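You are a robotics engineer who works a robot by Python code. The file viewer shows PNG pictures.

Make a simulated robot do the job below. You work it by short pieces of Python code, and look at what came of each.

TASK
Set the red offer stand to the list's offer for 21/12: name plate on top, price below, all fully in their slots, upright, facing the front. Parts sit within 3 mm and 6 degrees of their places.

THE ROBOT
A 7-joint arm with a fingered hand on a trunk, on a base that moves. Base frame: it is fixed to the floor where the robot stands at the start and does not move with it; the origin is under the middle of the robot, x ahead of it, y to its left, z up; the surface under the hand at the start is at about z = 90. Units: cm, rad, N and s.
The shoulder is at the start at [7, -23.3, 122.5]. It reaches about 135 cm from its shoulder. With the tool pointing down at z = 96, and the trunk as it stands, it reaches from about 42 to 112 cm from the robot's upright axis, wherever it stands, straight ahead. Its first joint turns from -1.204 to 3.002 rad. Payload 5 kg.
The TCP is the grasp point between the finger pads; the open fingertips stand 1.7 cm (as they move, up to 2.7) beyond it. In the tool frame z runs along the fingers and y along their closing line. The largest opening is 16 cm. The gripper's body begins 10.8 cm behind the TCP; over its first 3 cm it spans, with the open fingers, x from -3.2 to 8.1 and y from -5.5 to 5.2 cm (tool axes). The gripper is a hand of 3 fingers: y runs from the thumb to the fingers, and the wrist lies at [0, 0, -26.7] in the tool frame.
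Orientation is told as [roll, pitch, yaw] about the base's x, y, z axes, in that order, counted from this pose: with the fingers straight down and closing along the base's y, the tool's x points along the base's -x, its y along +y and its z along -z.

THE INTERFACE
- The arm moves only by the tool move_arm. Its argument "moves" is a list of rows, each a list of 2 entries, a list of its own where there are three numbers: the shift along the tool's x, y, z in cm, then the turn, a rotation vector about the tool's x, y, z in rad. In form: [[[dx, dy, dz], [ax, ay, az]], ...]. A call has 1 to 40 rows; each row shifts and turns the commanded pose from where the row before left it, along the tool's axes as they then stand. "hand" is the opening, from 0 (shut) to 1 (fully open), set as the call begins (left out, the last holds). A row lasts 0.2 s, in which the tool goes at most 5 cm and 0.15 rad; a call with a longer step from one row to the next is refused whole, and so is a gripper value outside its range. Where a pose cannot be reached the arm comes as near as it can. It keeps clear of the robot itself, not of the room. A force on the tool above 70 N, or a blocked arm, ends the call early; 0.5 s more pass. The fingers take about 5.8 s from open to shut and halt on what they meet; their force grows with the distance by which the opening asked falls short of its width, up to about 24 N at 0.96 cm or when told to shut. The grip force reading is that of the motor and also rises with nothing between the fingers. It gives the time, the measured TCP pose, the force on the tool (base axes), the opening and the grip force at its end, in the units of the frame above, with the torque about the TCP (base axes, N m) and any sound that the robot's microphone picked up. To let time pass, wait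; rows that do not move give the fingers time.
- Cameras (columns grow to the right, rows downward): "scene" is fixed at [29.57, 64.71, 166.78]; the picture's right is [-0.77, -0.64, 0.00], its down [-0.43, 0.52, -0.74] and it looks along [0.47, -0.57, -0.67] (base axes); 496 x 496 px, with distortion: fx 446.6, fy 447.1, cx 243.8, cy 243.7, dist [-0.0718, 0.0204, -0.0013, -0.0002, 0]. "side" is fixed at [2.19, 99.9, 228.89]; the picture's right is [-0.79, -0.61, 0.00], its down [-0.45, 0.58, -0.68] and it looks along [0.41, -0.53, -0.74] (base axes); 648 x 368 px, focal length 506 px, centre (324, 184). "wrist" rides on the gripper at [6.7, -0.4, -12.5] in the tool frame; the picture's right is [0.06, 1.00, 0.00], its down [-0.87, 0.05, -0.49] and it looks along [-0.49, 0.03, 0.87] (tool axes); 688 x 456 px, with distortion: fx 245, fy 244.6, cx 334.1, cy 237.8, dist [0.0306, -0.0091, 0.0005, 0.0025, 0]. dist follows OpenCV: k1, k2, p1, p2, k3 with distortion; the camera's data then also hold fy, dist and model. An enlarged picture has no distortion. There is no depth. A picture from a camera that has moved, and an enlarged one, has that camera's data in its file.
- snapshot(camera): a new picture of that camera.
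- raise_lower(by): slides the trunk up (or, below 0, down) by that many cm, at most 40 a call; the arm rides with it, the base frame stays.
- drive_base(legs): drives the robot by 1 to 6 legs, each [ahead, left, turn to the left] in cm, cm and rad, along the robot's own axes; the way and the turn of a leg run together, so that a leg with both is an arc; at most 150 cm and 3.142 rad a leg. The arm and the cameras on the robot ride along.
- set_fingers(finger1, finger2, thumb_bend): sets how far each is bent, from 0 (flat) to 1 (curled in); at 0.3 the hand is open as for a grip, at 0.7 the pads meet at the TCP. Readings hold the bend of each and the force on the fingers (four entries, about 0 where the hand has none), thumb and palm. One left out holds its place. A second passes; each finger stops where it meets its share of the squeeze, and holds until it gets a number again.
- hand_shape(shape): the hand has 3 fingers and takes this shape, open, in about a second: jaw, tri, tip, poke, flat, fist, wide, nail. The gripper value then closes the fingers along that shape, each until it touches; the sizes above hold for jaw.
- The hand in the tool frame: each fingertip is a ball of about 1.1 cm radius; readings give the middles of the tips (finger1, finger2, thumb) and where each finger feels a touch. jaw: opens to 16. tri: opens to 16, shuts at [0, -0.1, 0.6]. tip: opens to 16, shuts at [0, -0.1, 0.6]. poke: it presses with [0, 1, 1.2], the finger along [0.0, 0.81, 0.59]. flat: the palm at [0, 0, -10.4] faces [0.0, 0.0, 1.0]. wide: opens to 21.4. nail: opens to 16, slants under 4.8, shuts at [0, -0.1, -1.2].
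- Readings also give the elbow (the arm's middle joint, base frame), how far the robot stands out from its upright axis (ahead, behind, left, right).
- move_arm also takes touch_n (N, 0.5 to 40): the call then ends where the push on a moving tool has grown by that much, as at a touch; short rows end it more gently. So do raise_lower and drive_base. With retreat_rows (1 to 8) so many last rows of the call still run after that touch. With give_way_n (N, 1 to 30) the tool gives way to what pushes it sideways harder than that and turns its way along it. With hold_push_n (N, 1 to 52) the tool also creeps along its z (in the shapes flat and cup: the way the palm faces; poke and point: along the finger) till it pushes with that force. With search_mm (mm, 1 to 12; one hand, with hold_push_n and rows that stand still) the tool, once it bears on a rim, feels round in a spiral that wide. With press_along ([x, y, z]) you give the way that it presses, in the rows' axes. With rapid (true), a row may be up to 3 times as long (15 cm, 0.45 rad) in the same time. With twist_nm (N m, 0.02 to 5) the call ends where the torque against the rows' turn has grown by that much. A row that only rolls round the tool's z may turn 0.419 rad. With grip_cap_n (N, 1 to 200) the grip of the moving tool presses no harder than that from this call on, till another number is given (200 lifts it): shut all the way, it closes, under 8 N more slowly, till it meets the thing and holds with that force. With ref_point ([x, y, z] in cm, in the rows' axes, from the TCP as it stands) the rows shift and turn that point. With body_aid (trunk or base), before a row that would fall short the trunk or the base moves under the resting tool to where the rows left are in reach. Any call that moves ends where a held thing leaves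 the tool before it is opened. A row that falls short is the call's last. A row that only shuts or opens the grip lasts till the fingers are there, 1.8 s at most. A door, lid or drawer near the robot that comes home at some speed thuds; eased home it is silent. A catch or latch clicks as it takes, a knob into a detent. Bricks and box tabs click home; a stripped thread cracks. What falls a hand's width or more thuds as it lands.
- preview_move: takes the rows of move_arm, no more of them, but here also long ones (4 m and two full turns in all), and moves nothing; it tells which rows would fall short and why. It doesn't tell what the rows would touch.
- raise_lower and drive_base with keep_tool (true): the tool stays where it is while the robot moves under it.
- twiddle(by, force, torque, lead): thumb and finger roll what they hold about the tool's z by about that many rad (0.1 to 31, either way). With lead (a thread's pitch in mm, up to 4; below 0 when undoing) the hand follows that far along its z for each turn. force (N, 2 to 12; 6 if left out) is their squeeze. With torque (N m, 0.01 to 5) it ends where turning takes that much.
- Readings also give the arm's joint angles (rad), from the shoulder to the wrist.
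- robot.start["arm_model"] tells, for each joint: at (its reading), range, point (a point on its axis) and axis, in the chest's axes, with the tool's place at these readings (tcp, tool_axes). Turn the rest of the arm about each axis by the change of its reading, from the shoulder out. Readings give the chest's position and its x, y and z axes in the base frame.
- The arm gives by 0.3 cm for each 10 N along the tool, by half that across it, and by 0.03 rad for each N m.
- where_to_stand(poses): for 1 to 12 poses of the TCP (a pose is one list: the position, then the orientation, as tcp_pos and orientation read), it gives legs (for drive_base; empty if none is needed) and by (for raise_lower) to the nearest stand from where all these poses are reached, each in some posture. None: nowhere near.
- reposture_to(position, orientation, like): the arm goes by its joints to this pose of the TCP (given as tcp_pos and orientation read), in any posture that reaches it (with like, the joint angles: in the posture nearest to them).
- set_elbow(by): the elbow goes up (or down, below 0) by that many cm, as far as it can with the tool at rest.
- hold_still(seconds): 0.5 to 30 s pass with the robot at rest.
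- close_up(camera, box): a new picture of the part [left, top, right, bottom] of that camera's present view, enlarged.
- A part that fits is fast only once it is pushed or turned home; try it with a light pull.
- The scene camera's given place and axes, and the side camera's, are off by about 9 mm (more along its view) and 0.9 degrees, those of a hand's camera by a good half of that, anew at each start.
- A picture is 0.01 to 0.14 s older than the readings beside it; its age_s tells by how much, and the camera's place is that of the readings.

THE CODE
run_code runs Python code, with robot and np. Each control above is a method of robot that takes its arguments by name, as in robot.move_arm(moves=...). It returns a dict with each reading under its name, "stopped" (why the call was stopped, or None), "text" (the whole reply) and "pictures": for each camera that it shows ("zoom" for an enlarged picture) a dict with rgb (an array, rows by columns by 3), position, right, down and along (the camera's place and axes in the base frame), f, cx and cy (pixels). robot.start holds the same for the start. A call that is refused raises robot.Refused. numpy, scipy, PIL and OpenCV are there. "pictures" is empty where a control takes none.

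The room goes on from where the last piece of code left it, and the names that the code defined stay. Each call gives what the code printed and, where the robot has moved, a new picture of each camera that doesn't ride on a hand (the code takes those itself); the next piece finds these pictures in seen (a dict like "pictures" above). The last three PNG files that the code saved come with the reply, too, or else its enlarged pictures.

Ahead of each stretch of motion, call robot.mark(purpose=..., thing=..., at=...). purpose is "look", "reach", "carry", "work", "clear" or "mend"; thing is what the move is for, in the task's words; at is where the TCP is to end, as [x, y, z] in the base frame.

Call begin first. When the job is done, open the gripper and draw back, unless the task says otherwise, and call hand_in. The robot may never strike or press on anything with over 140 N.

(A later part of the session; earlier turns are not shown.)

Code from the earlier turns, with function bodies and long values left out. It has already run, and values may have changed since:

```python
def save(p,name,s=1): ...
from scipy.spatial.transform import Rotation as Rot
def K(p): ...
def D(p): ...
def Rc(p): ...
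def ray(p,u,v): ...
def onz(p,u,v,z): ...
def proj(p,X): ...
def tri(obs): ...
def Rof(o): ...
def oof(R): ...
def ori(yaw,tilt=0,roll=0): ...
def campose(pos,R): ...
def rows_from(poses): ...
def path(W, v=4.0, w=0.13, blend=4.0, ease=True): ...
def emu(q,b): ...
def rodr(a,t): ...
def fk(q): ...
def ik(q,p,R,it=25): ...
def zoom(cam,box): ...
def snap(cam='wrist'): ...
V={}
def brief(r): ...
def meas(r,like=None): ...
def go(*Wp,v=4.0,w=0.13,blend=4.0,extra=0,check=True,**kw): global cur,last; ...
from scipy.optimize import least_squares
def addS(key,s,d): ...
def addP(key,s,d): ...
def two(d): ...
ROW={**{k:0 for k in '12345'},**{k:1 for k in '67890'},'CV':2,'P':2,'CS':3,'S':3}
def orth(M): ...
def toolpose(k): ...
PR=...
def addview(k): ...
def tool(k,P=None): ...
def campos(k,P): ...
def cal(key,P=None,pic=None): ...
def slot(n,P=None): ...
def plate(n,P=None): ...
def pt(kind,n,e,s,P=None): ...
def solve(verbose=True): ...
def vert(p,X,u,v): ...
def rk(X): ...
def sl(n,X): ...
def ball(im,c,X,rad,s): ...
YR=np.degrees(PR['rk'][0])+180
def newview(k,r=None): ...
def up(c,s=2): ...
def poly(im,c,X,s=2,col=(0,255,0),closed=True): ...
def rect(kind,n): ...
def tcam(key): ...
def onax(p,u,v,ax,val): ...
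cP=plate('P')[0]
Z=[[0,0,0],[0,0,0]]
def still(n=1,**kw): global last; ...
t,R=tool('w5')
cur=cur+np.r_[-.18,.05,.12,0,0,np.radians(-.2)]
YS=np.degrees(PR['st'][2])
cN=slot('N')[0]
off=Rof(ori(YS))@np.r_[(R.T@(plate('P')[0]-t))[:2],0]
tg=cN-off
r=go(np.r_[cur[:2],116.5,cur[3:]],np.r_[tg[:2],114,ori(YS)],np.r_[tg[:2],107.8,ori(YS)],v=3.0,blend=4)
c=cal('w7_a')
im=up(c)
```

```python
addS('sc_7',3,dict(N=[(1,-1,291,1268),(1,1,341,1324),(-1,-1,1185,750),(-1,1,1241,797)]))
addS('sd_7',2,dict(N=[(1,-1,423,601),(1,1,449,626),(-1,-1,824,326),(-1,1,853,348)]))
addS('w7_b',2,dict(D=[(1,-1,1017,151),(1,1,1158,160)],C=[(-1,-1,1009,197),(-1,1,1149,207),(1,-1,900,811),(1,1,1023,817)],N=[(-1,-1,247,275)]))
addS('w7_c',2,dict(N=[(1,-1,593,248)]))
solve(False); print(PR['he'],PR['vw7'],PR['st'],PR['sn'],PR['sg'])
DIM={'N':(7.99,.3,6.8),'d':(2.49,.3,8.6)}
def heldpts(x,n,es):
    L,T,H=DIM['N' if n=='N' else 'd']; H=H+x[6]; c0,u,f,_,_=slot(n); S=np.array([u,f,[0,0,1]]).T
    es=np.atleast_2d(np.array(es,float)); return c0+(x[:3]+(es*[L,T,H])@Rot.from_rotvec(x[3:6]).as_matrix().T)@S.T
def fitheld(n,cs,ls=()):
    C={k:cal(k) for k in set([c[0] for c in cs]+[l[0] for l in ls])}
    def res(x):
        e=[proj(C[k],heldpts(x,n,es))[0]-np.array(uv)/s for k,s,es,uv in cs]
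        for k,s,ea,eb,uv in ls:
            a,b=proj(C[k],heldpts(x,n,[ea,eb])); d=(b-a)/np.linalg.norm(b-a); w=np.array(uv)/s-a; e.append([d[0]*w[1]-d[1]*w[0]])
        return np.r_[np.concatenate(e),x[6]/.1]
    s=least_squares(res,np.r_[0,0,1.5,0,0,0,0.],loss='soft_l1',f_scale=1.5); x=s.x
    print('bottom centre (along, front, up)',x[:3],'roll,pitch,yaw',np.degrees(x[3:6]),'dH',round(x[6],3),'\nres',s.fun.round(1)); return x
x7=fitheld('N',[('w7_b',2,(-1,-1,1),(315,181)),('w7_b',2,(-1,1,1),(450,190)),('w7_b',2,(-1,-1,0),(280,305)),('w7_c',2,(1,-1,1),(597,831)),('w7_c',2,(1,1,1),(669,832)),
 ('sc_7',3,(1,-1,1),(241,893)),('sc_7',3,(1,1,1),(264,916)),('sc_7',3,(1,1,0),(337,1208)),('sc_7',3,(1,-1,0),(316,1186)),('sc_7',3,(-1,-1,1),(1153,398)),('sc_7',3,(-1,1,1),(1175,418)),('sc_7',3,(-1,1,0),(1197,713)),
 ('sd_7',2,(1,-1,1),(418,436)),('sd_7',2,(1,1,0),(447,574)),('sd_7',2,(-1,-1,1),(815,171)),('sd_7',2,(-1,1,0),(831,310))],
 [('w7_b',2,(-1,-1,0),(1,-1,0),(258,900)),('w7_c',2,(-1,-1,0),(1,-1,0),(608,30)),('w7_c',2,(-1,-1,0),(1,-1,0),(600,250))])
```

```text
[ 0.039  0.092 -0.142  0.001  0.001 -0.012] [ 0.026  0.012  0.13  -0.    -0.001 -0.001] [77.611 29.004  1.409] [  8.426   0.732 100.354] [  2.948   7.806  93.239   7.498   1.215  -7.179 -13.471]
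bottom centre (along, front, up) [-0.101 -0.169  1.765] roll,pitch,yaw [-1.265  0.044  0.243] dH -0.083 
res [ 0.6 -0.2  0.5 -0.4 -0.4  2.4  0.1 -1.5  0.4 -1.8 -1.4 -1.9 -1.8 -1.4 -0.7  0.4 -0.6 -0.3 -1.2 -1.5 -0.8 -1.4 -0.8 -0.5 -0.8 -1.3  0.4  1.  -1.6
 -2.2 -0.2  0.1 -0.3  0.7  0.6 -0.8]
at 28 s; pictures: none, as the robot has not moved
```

```python
def aligned(n,x,h):
    # commanded pose that puts the plate's foot centred, upright, h above the rim
    c0,u,f,_,_=slot(n); S=np.array([u,f,[0,0,1]]).T
    dR=S@Rot.from_rotvec(x[3:6]).as_matrix().T@S.T; b=c0+S@x[:3]
    p=c0+[0,0,h]+dR@(cur[:3]-b); o=oof(dR@Rof(cur[3:])); return np.r_[p,o]
def insert(n,x,depth=2.05,touch=4):
    a=aligned(n,x,.7); b=aligned(n,x,-depth); print(cur,b)
    return go(a,b,v=.3,blend=.3,touch_n=touch,extra=2)
r=insert('N',x7,2.0); print(r['text'])
newview('w8'); V['w8_b']=zoom('wrist',[290,15,470,134]); save(V['w8_b'],'a.png',2)
V['sc_8']=zoom('scene',[110,230,215,335]); c=cal('sc_8'); im=up(c,3)
def seated(im,c,n,s,dH=0):
    x=np.r_[0,0,-2,0,0,0,dH]; poly(im,c,heldpts(x,n,[(-1,-1,1),(-1,1,1),(1,1,1),(1,-1,1)]),s); poly(im,c,rect('S',n),s,(0,255,255))
seated(im,c,'N',3); save(im,'b.png')
```

```text
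[ 77.735  29.123 107.8     0.      0.      1.408] [ 77.708  29.225 104.035   0.022  -0.001   1.403]
t 31.7 stop stopped in row 15: the force on the tool changed by as much as was asked; the commanded pose now lies on the row's line, as far along as the tool got pos [77.52, 29.19, 104.25] ori [ 1.2  -0.29 80.5 ] F [-1.1, 0.8, 0.8] T [0.02, -0.01, 0.01] open 0.32 grip 11.7
   err [-0.188 -0.035  0.215] [-0.062 -0.248  0.086] 16 rows
time: 31.7
tcp_pos: [77.52, 29.19, 104.25]
orientation: [0.021, -0.005, 1.405]
wrist_force: [-1.1, 0.8, 0.8]
wrist_torque: [0.02, -0.01, 0.01]
opening: 0.32
grip_force: 11.7
shape: jaw
bend: [0.7, 0.7, 0.69]
finger forces: [6.0, 6.1, 0.1, 0.0, 11.5, 0.0]
fingertips: [[1.48, 1.09, 0.56], [-1.49, 1.18, 0.62], [-0.05, -1.24, 0.33]]
touch: [[1.46, 0.34, 0.59], [-1.56, 0.25, 0.63], [0.0, -0.29, 0.33]]
joint angles: [1.901, 0.136, -1.958, 1.775, -1.166, 0.269, 0.222]
elbow: [69.44, -10.48, 155.44]
joints allow a turn about the tool's z of: [2.793, -3.491]
trunk travel left (down, up): [-77.5, 16.5]
robot x, y, heading: [8.85, 16.82, -0.004]
stands out: [75.8, 28.0, 28.0, 35.7]
chest position: [9.66, 16.78, 138.45]
chest axes: [[1.0, -0.0023, -0.0049], [0.0023, 1.0, 0.0016], [0.0049, -0.0016, 1.0]]
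stopped in row 15: the force on the tool changed by as much as was asked; the commanded pose now lies on the row's line, as far along as the tool got
at 32 s; pictures: scene, side, a.png, b.png
```

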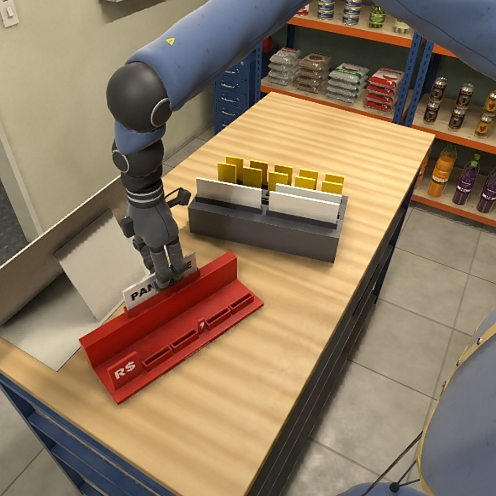

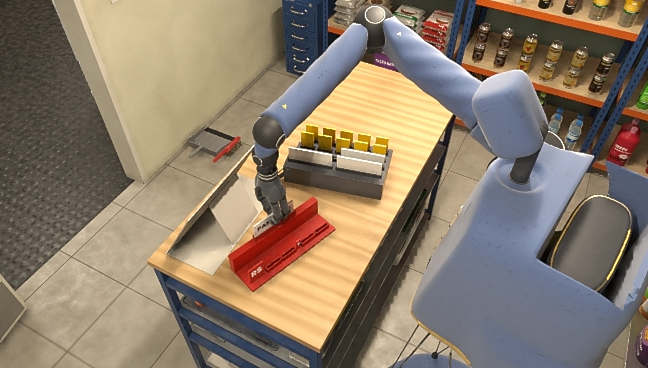

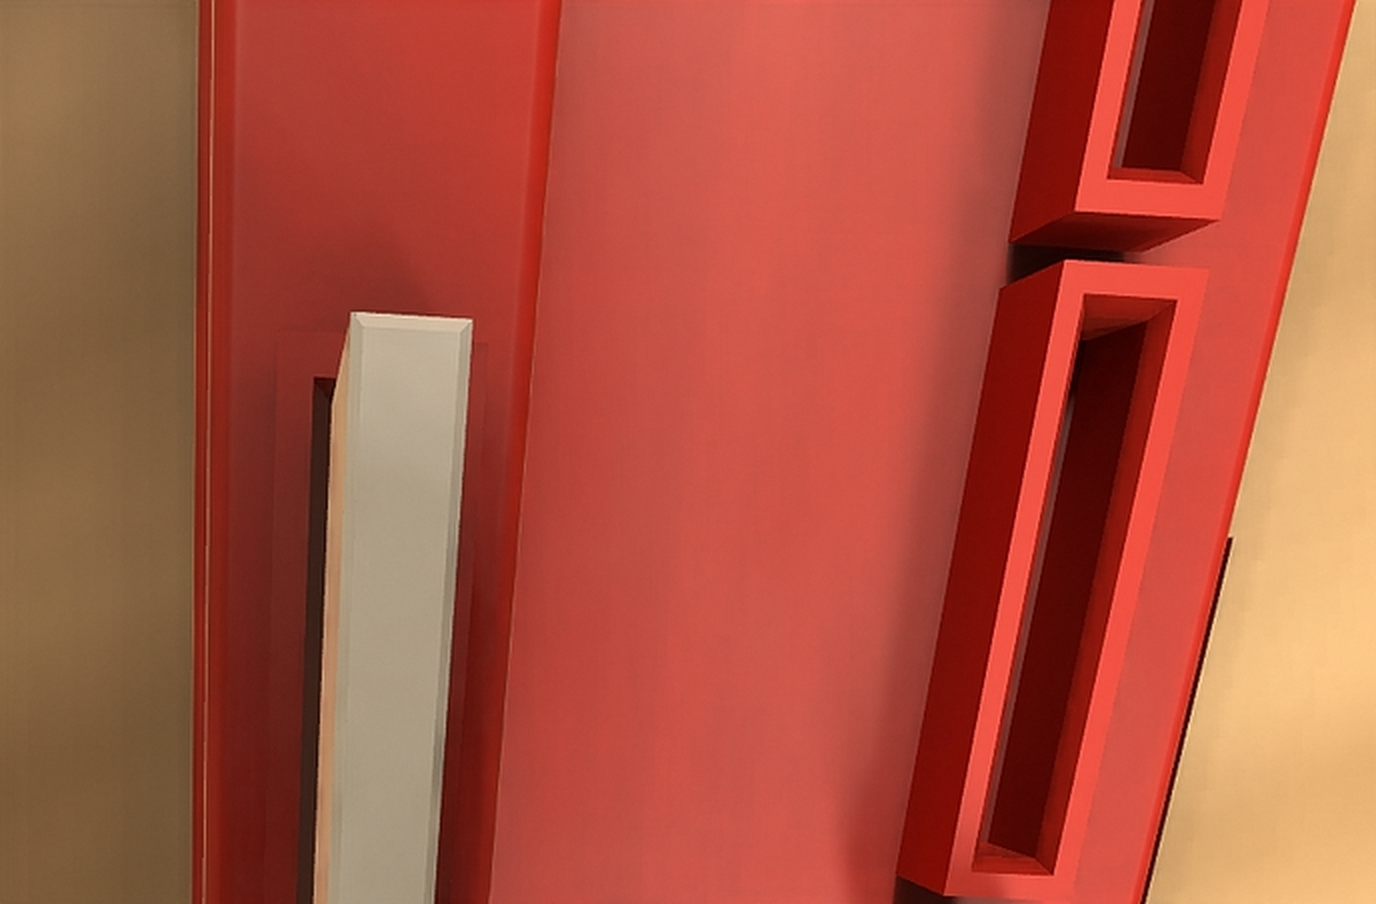

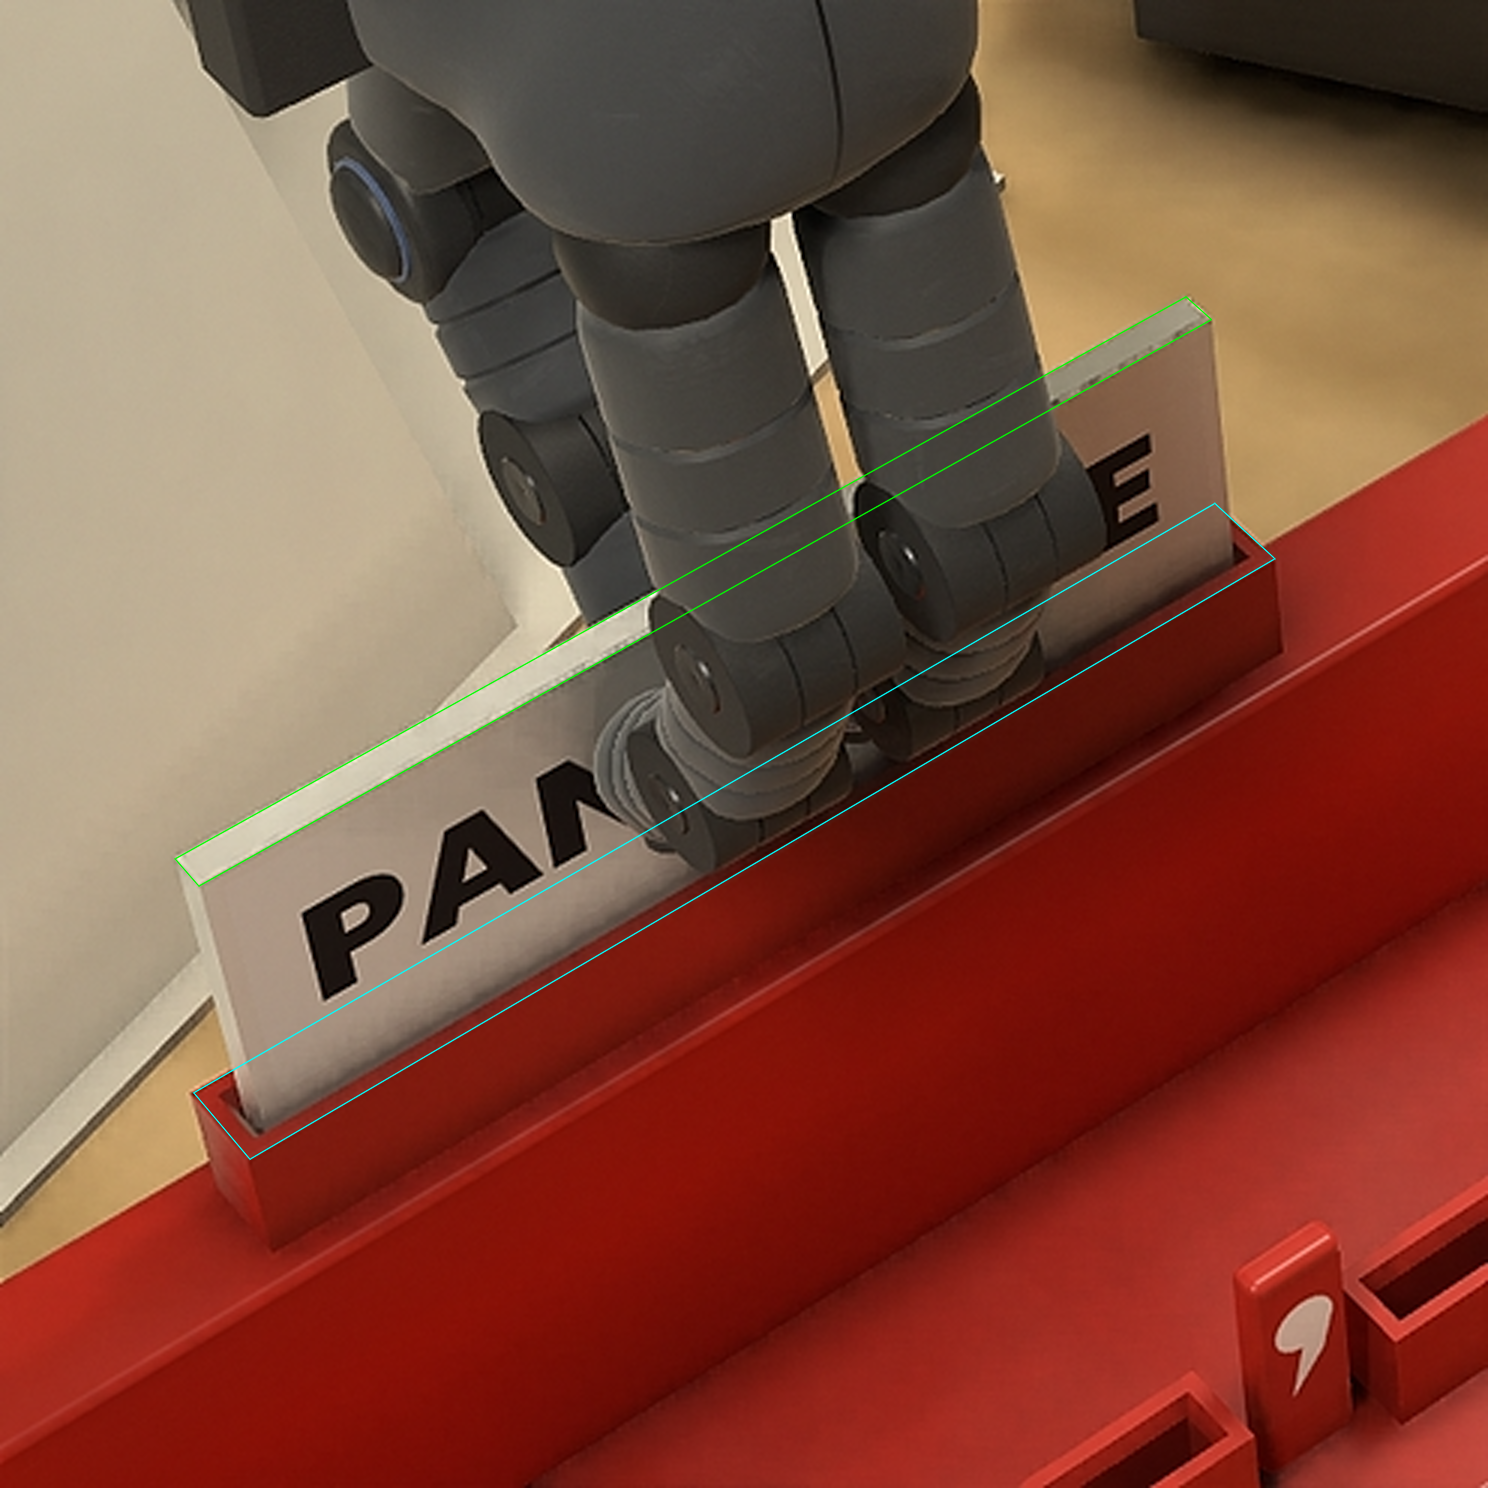

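```python
cur=np.r_[77.66,29.2,104.27,0.0215,-0.002,1.404]
GR={}
def release_and_fetch(d,prev):
    global cur
    c0=plate(d)[0]; zg=c0[2]-1.15
    robot.mark(purpose='clear',thing=prev,at=[float(cur[0]),float(cur[1]),112.0])
    r=still(1,hand=0.105); assert r['opening']>1.3
    robot.mark(purpose='reach',thing='digit '+d,at=[float(c0[0]),float(c0[1]),float(zg)])
    r=go(np.r_[cur[:2],113,cur[3:]],np.r_[c0[:2],112,ori(YR)],np.r_[c0[:2],zg,ori(YR)],v=3.2,blend=4.5)
    assert not r['stopped'] and max(r['finger forces'])<1, r['text']
    k='wg'+d; newview(k); V[k+'_a']=zoom('wrist',[150,70,520,315]); c=cal(k+'_a'); im=up(c)
    for n in ROW: poly(im,c,rect('P',n))
    save(im,'a.png'); t,R=tool(k); print('plate top in tool',R.T@(c0-t),np.degrees(oof(R)))
release_and_fetch('2','PANETONE name plate')
V['sc_9']=zoom('scene',[110,230,215,335]); c=cal('sc_9'); im=up(c,2); seated(im,c,'N',2); save(im,'b.png')
```

```text
t 32.9 stop None pos [77.51, 29.18, 104.24] ori [ 1.2  -0.29 80.39] F [-1.0, 0.1, 0.0] T [-0.04, 0.0, -0.02] open 1.59 grip 0.1
t 38.4 stop None pos [79.63, -25.49, 97.73] ori [  -0.23    0.06 -156.93] F [-0.5, 0.0, -0.1] T [-0.01, 0.01, 0.0] open 1.64 grip 0.1
   err [ 0.064 -0.093 -0.263] [-0.229  0.057 -0.002] 25 rows
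plate top in tool [-0.073 -0.105 -1.477] [  -0.194   -0.009 -156.865]
at 38 s; pictures: scene, side, a.png, b.png
```

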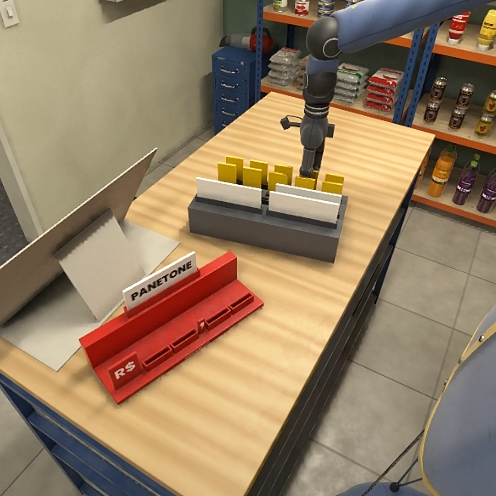

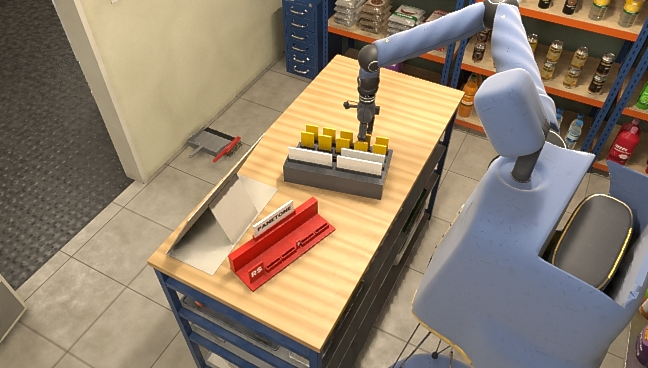

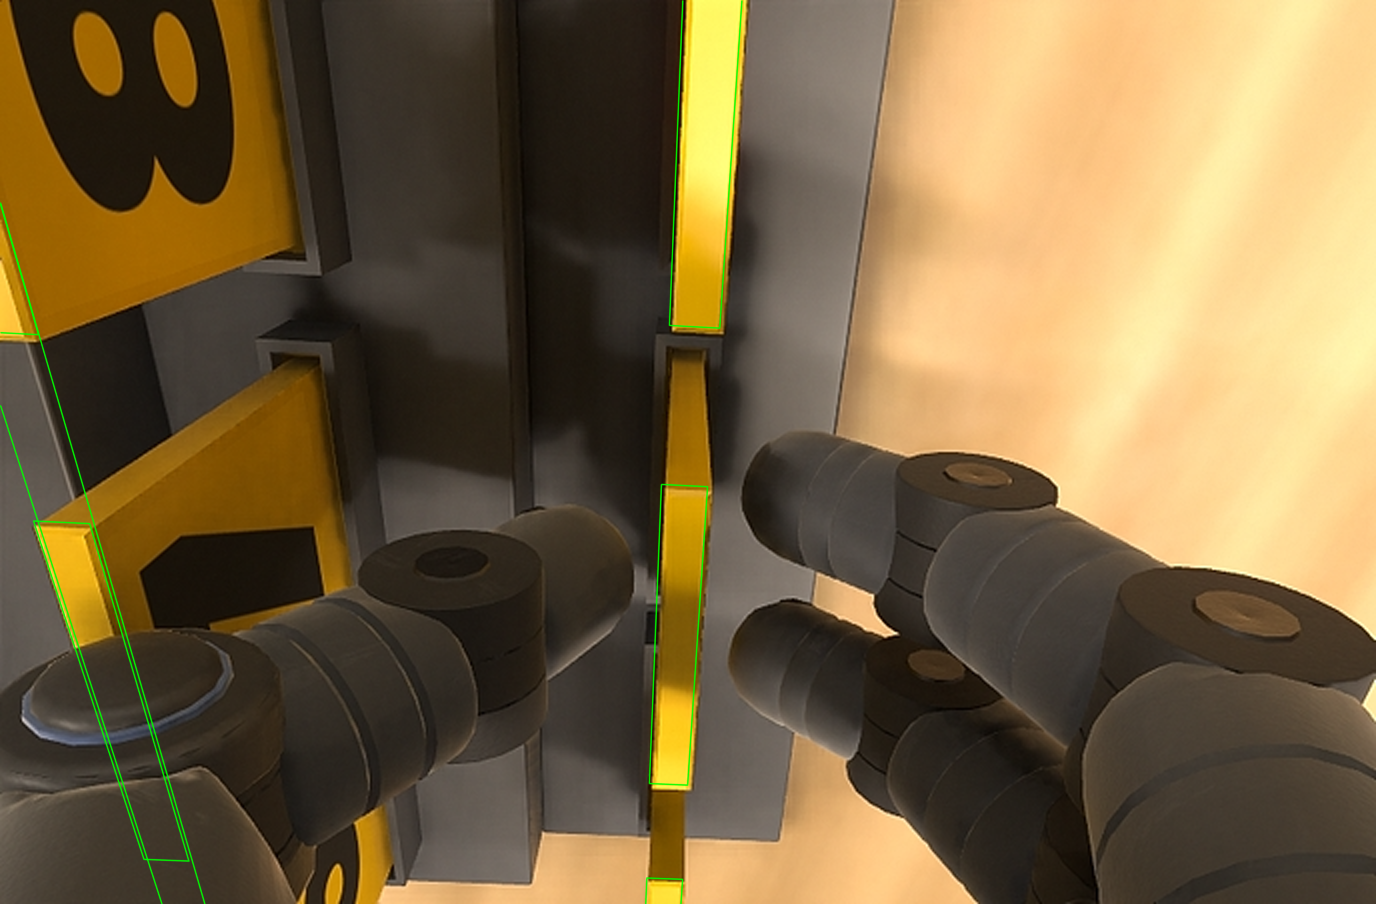

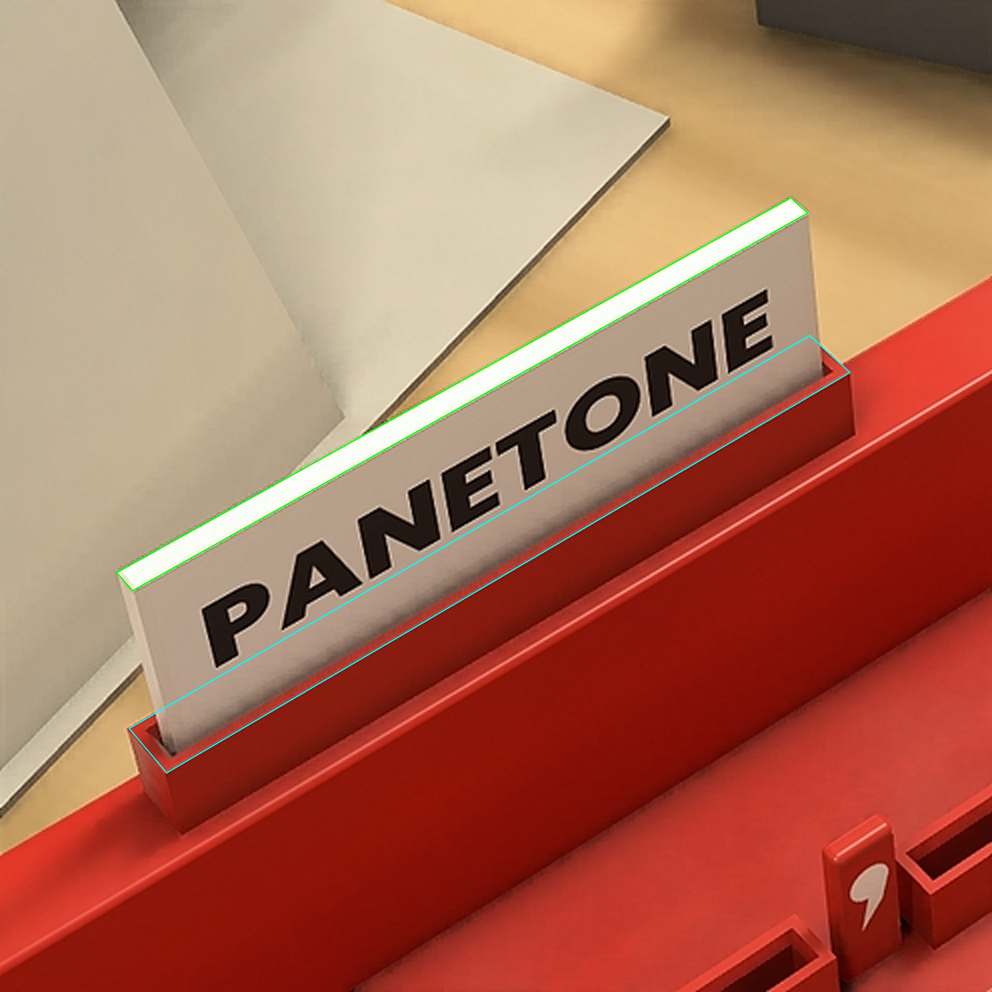

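```python
def grip_and_carry(d,n,dxy=(0,0),roll=0.8,zh=101.9):
    r=still(2,hand=0.0,grip_cap_n=12); print(r['finger forces'],r['fingertips'])
    assert r['opening']>.15 and min(r['finger forces'][0],r['finger forces'][1])>3
    c0=slot(n)[0]; tg=c0[:2]+dxy
    robot.mark(purpose='carry',thing='digit '+d,at=[float(tg[0]),float(tg[1]),98.5])
    r=go(np.r_[cur[:2],116,cur[3:]],np.r_[tg,116,ori(YS,0,roll)],np.r_[tg,zh,ori(YS,0,roll)],v=3.3,blend=5)
    print(r['finger forces'])
    k='wh'+d; newview(k); V[k+'_a']=zoom('wrist',[255,160,415,280]); c=cal(k+'_a'); im=up(c)
    save(im,'a.png')
    q=proj(cal('sc'),c0+[0,0,4.5])[0]; V['sc_h'+d]=zoom('scene',[q[0]-42,q[1]-42,q[0]+42,q[1]+42]); save(V['sc_h'+d],'b.png',3)
    print('slot in wrist',(proj(c,rect('S',n))*2).round().tolist(),'scene',(proj(cal('sc_h'+d),rect('S',n))*3).round().tolist())
grip_and_carry('2','A',dxy=(0.0,0.02))
```

```text
t 39.7 stop None pos [79.65, -25.5, 97.74] ori [  -0.23    0.06 -157.05] F [0.0, 0.2, 0.7] T [0.0, -0.01, 0.01] open 0.37 grip 12.2
[5.4, 5.3, 0.0, 0.0, 10.3, 0.0] [[1.51, 1.13, 0.65], [-1.55, 1.09, 0.63], [-0.04, -1.2, 0.35]]
t 46.0 stop None pos [71.05, 37.57, 101.58] ori [ 0.97  0.   80.44] F [0.4, 0.6, 0.8] T [-0.01, 0.0, 0.0] open 0.36 grip 12.3
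   err [-0.06  -0.108 -0.32 ] [ 0.174  0.    -0.215] 29 rows
[5.2, 5.3, 0.0, 0.1, 10.6, 0.0]
slot in wrist [[605.0, -56.0], [739.0, -50.0], [710.0, 440.0], [593.0, 436.0]] scene [[995.0, 784.0], [1069.0, 870.0], [606.0, 1180.0], [533.0, 1088.0]]
at 46 s; pictures: scene, side, a.png, b.png
```

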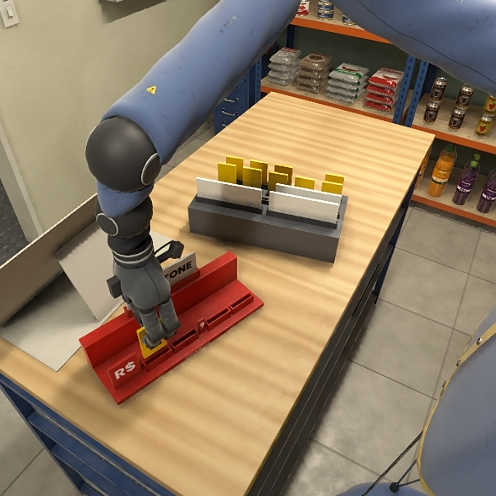

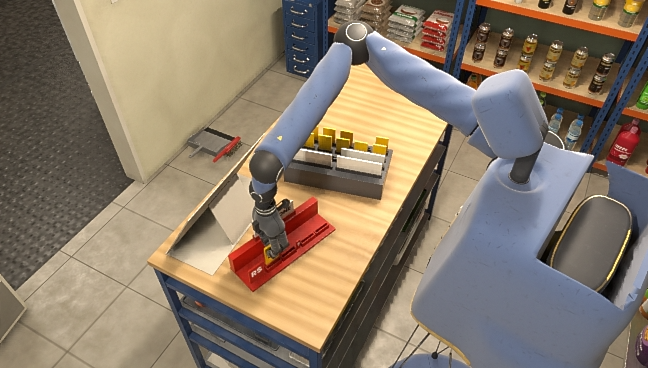

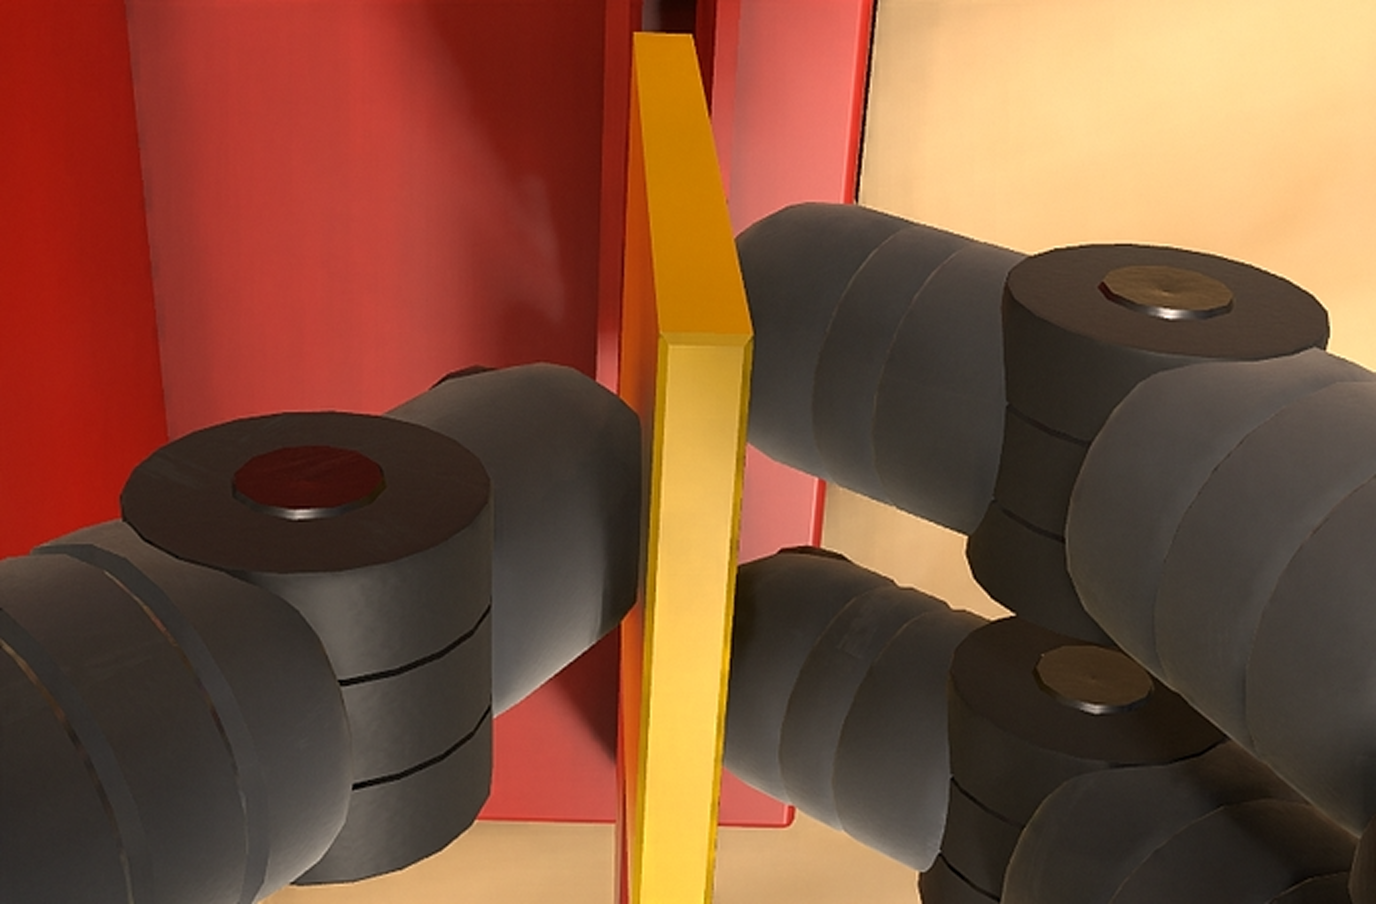

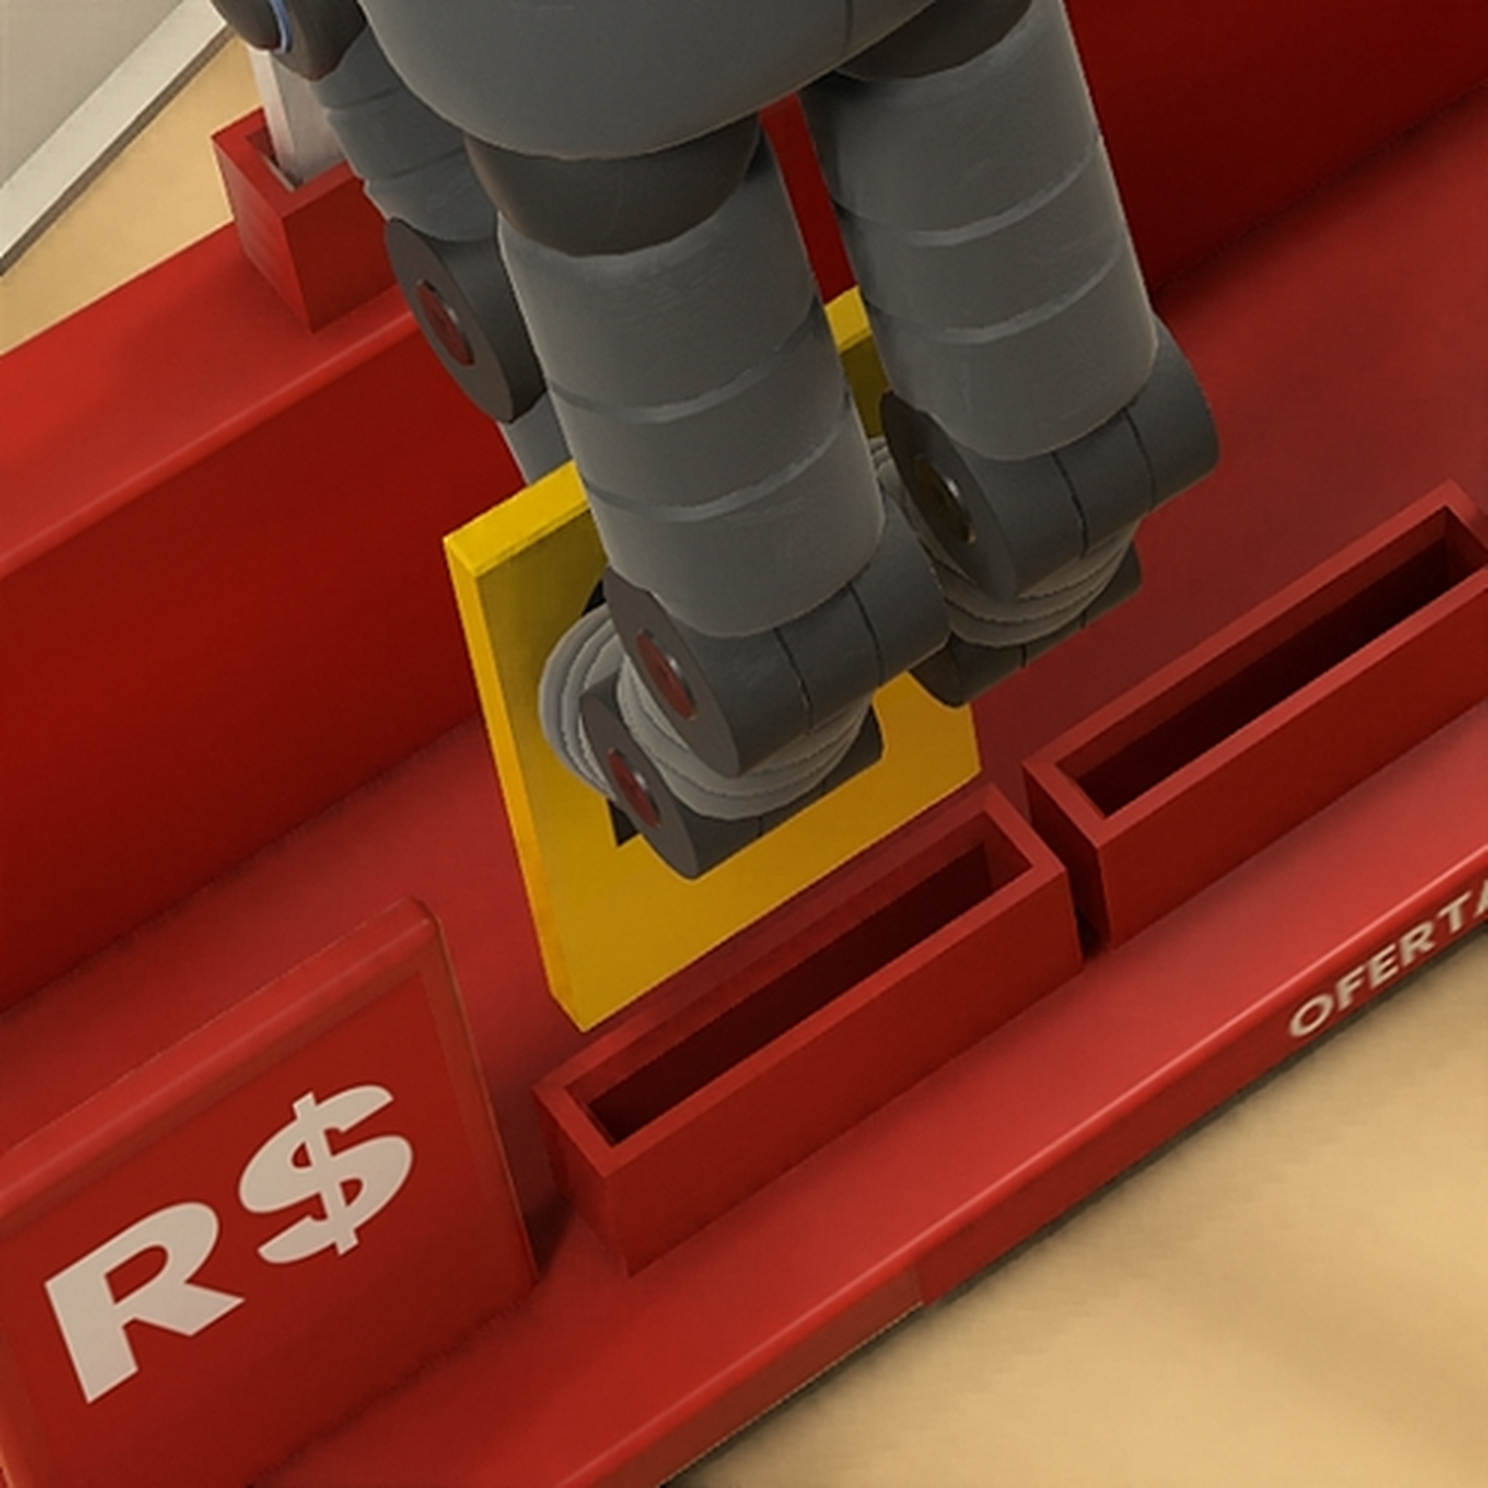

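```python
V['wh2_b']=zoom('wrist',[240,55,440,188]); save(V['wh2_b'],'a.png',2)
V['wh2_c']=zoom('wrist',[255,190,415,296]); save(V['wh2_c'],'b.png',2)
for n in 'AB': print((proj(cal('wh2_b'),rect('S',n))*2).round().tolist())
```

```text
[[579.0, 659.0], [701.0, 665.0], [675.0, 1112.0], [568.0, 1109.0]]
[[595.0, 12.0], [739.0, 20.0], [703.0, 631.0], [580.0, 625.0]]
at 46 s; pictures: a.png, b.png
```

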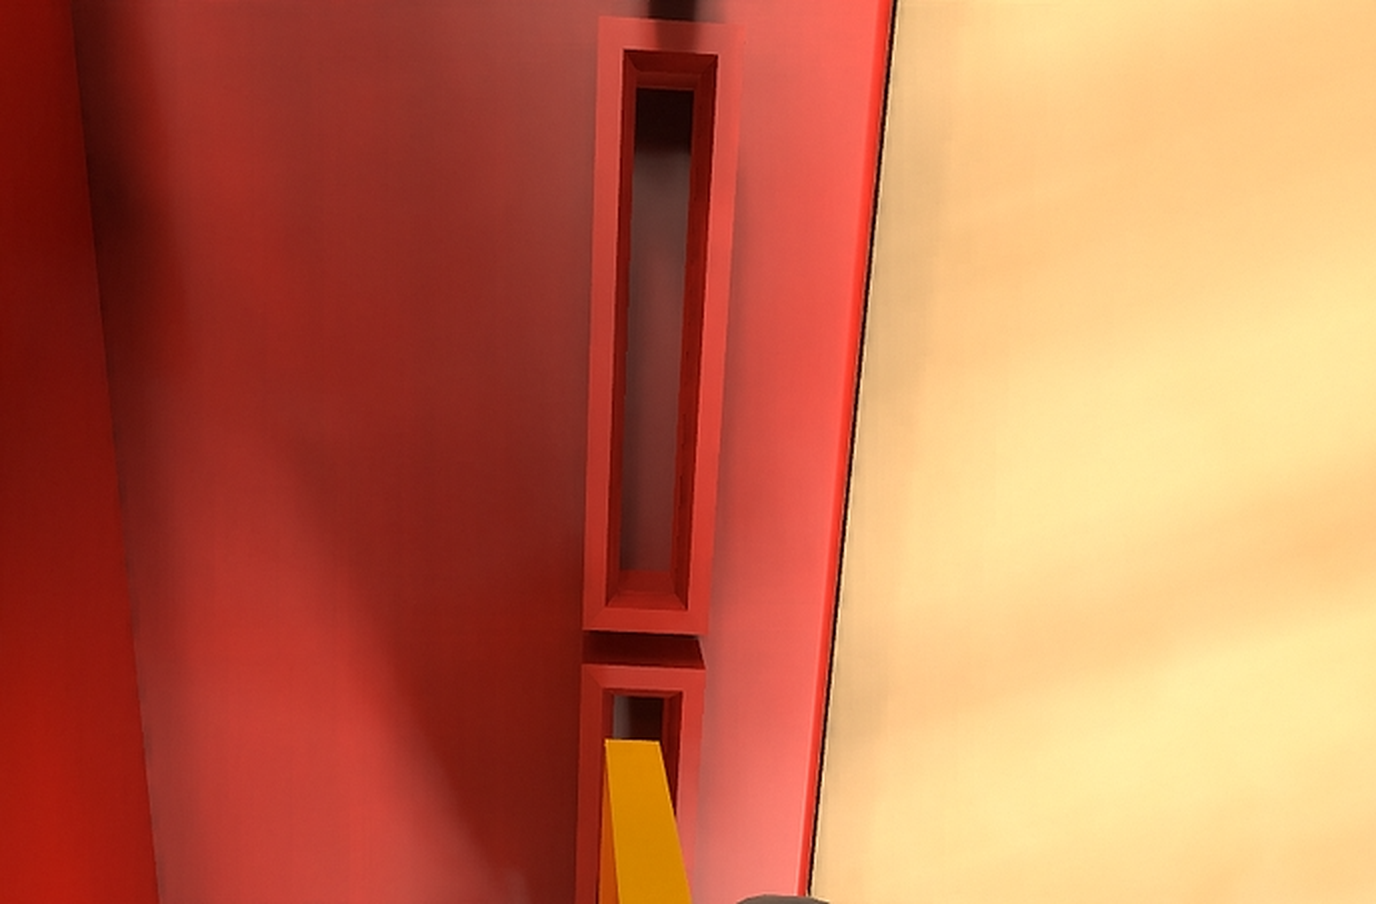

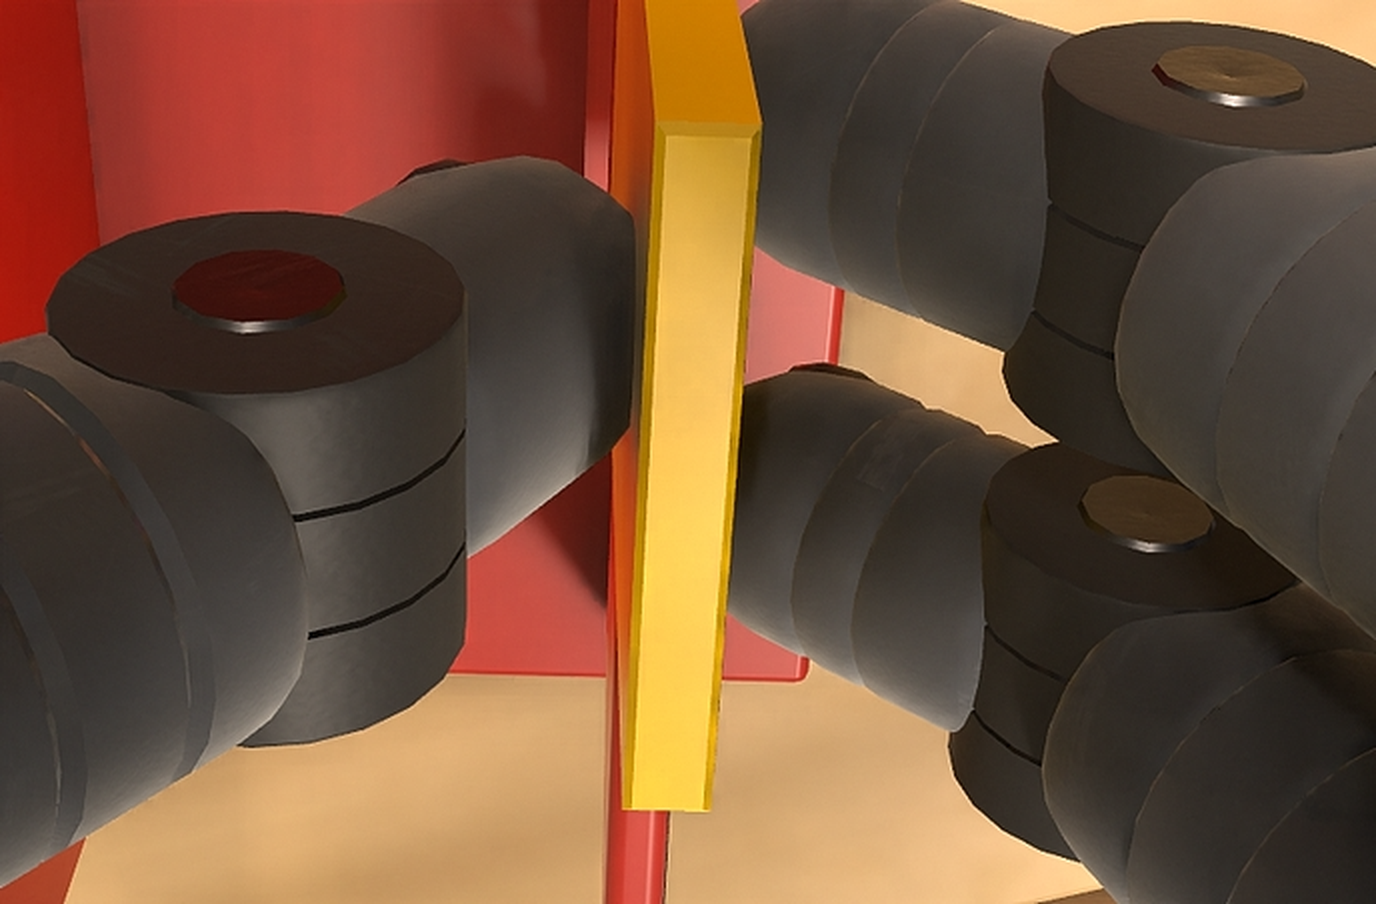

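```python
addS('wh2_b',2,dict(B=[(-1,-1,600,15),(-1,1,744,25),(1,1,707,635),(1,-1,583,630)],A=[(-1,-1,582,663),(-1,1,705,669)]))
addS('sc_h2',3,dict(A=[(-1,-1,992,783),(-1,1,1066,868),(1,1,607,1178),(1,-1,533,1087)],B=[(1,-1,1024,762),(1,1,1098,846),(-1,-1,1452,480)],N=[(1,-1,212,137),(1,1,283,219)]))
solve(False); print(PR['he'],PR['vwh2'],PR['st'],PR['sn'],PR['sg'])
x2=fitheld('A',[('wh2_b',2,(-1,-1,0),(606,740)),('wh2_b',2,(-1,1,0),(659,742)),('wh2_c',2,(-1,-1,1),(655,122)),('wh2_c',2,(-1,1,1),(762,125)),('wh2_c',2,(1,-1,1),(622,810)),('wh2_c',2,(1,1,1),(710,812)),
 ('sc_h2',3,(1,-1,1),(443,539)),('sc_h2',3,(1,1,1),(475,578)),('sc_h2',3,(1,1,0),(584,1032)),('sc_h2',3,(1,-1,0),(554,996)),('sc_h2',3,(-1,1,0),(981,770))])
```

```text
[ 0.054  0.08  -0.14   0.001  0.001 -0.011] [ 0.022 -0.031 -0.026 -0.    -0.     0.   ] [77.603 29.015  1.41 ] [  8.433   0.732 100.357] [  2.947   7.804  93.254   7.493   1.207  -7.185 -13.477]
bottom centre (along, front, up) [ 0.053 -0.158  1.66 ] roll,pitch,yaw [-1.261 -0.202 -0.32 ] dH -0.333 
res [-0.6  0.3 -0.4  0.4  0.2  0.1 -0.2  0.3 -0.2  0.3 -0.1 -0.2  0.6 -0.2  0.6 -0.   0.5  0.2  0.5 -0.6  0.9  1.6 -3.3]
at 46 s; pictures: none, as the robot has not moved
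```

```python
def insert_d(d,n,x,depth=1.95):
    global cur
    a=aligned(n,x,.6); b=aligned(n,x,-depth); print(cur,b); z0=last['tcp_pos'][2]; zc=cur[2]
    r=go(a,b,v=.3,blend=.3,touch_n=4,extra=2); print('went down',z0-r['tcp_pos'][2],r.get('mean force'))
    if r['stopped']: cur=b.copy(); cur[2]=max(b[2],r['tcp_pos'][2]+.25)
    q=proj(cal('sc'),slot(n)[0]+[0,0,3])[0]; k='sc_i'+d; V[k]=zoom('scene',[q[0]-42,q[1]-42,q[0]+42,q[1]+42]); c=cal(k); im=up(c,2); seated(im,c,n,2); save(im,'b.png')
insert_d('2','A',x2)
```

```text
[ 71.11   37.678 101.9     0.014   0.      1.408] [71.101 37.65  98.292  0.036  0.004  1.413]
t 49.9 stop None pos [70.97, 37.61, 98.24] ori [ 1.95  0.   81.07] F [0.5, 0.6, 2.4] T [0.0, 0.02, -0.03] open 0.37 grip 12.1
   err [-0.131 -0.04  -0.052] [-0.113 -0.201  0.094] 16 rows
went down 3.3400000000000034 [0.12, -0.13, 0.99]
at 50 s; pictures: scene, side, b.png
```

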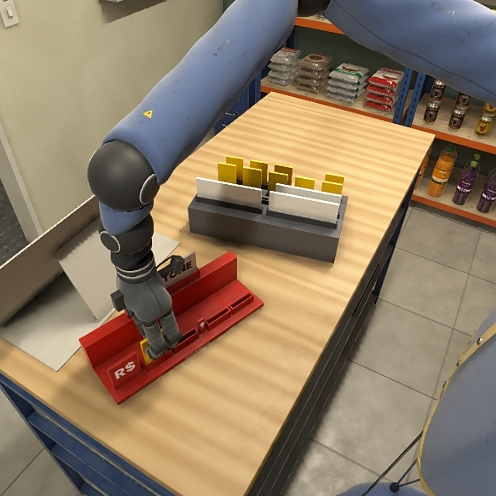

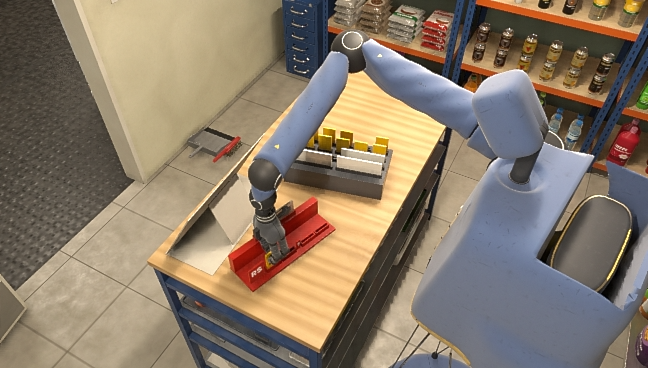

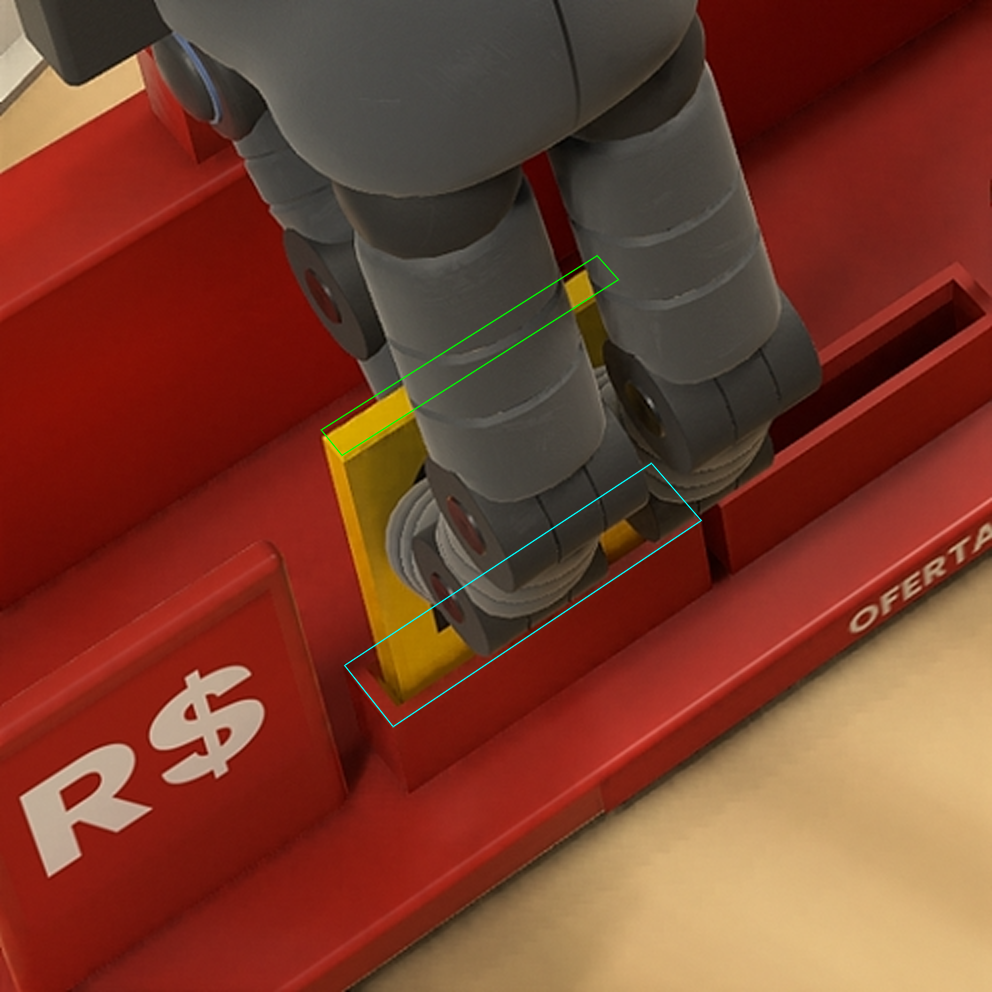

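```python
DIM['d']=(2.49,.3,8.2)
def seated(im,c,n,s):
    x=np.r_[0,0,-1.7,0,0,0,-.3 if n=='N' else 0]; poly(im,c,heldpts(x,n,[(-1,-1,1),(-1,1,1),(1,1,1),(1,-1,1)]),s); poly(im,c,rect('S',n),s,(0,255,255))
def show_stand(ns,name='b.png'):
    V['sc_x']=zoom('scene',[110,240,265,395]); c=cal('sc_x'); im=up(c,3)
    for n in ns: seated(im,c,n,3)
    save(im,name)
release_and_fetch('4','digit 2'); show_stand('NA')
```

```text
t 51.1 stop None pos [71.09, 37.54, 98.17] ori [ 1.95  0.11 81.07] F [-0.4, 0.4, 1.0] T [0.02, 0.05, 0.01] open 1.72 grip 0.1
t 57.8 stop None pos [92.33, -20.01, 97.63] ori [  -0.34    0.17 -156.65] F [0.0, 0.0, 0.4] T [0.0, 0.01, -0.01] open 1.75 grip 0.0
   err [-0.09  -0.068 -0.361] [-0.344  0.172  0.284] 29 rows
plate top in tool [ 0.066 -0.076 -1.49 ] [  -0.302    0.156 -156.648]
at 58 s; pictures: scene, side, a.png, b.png
```

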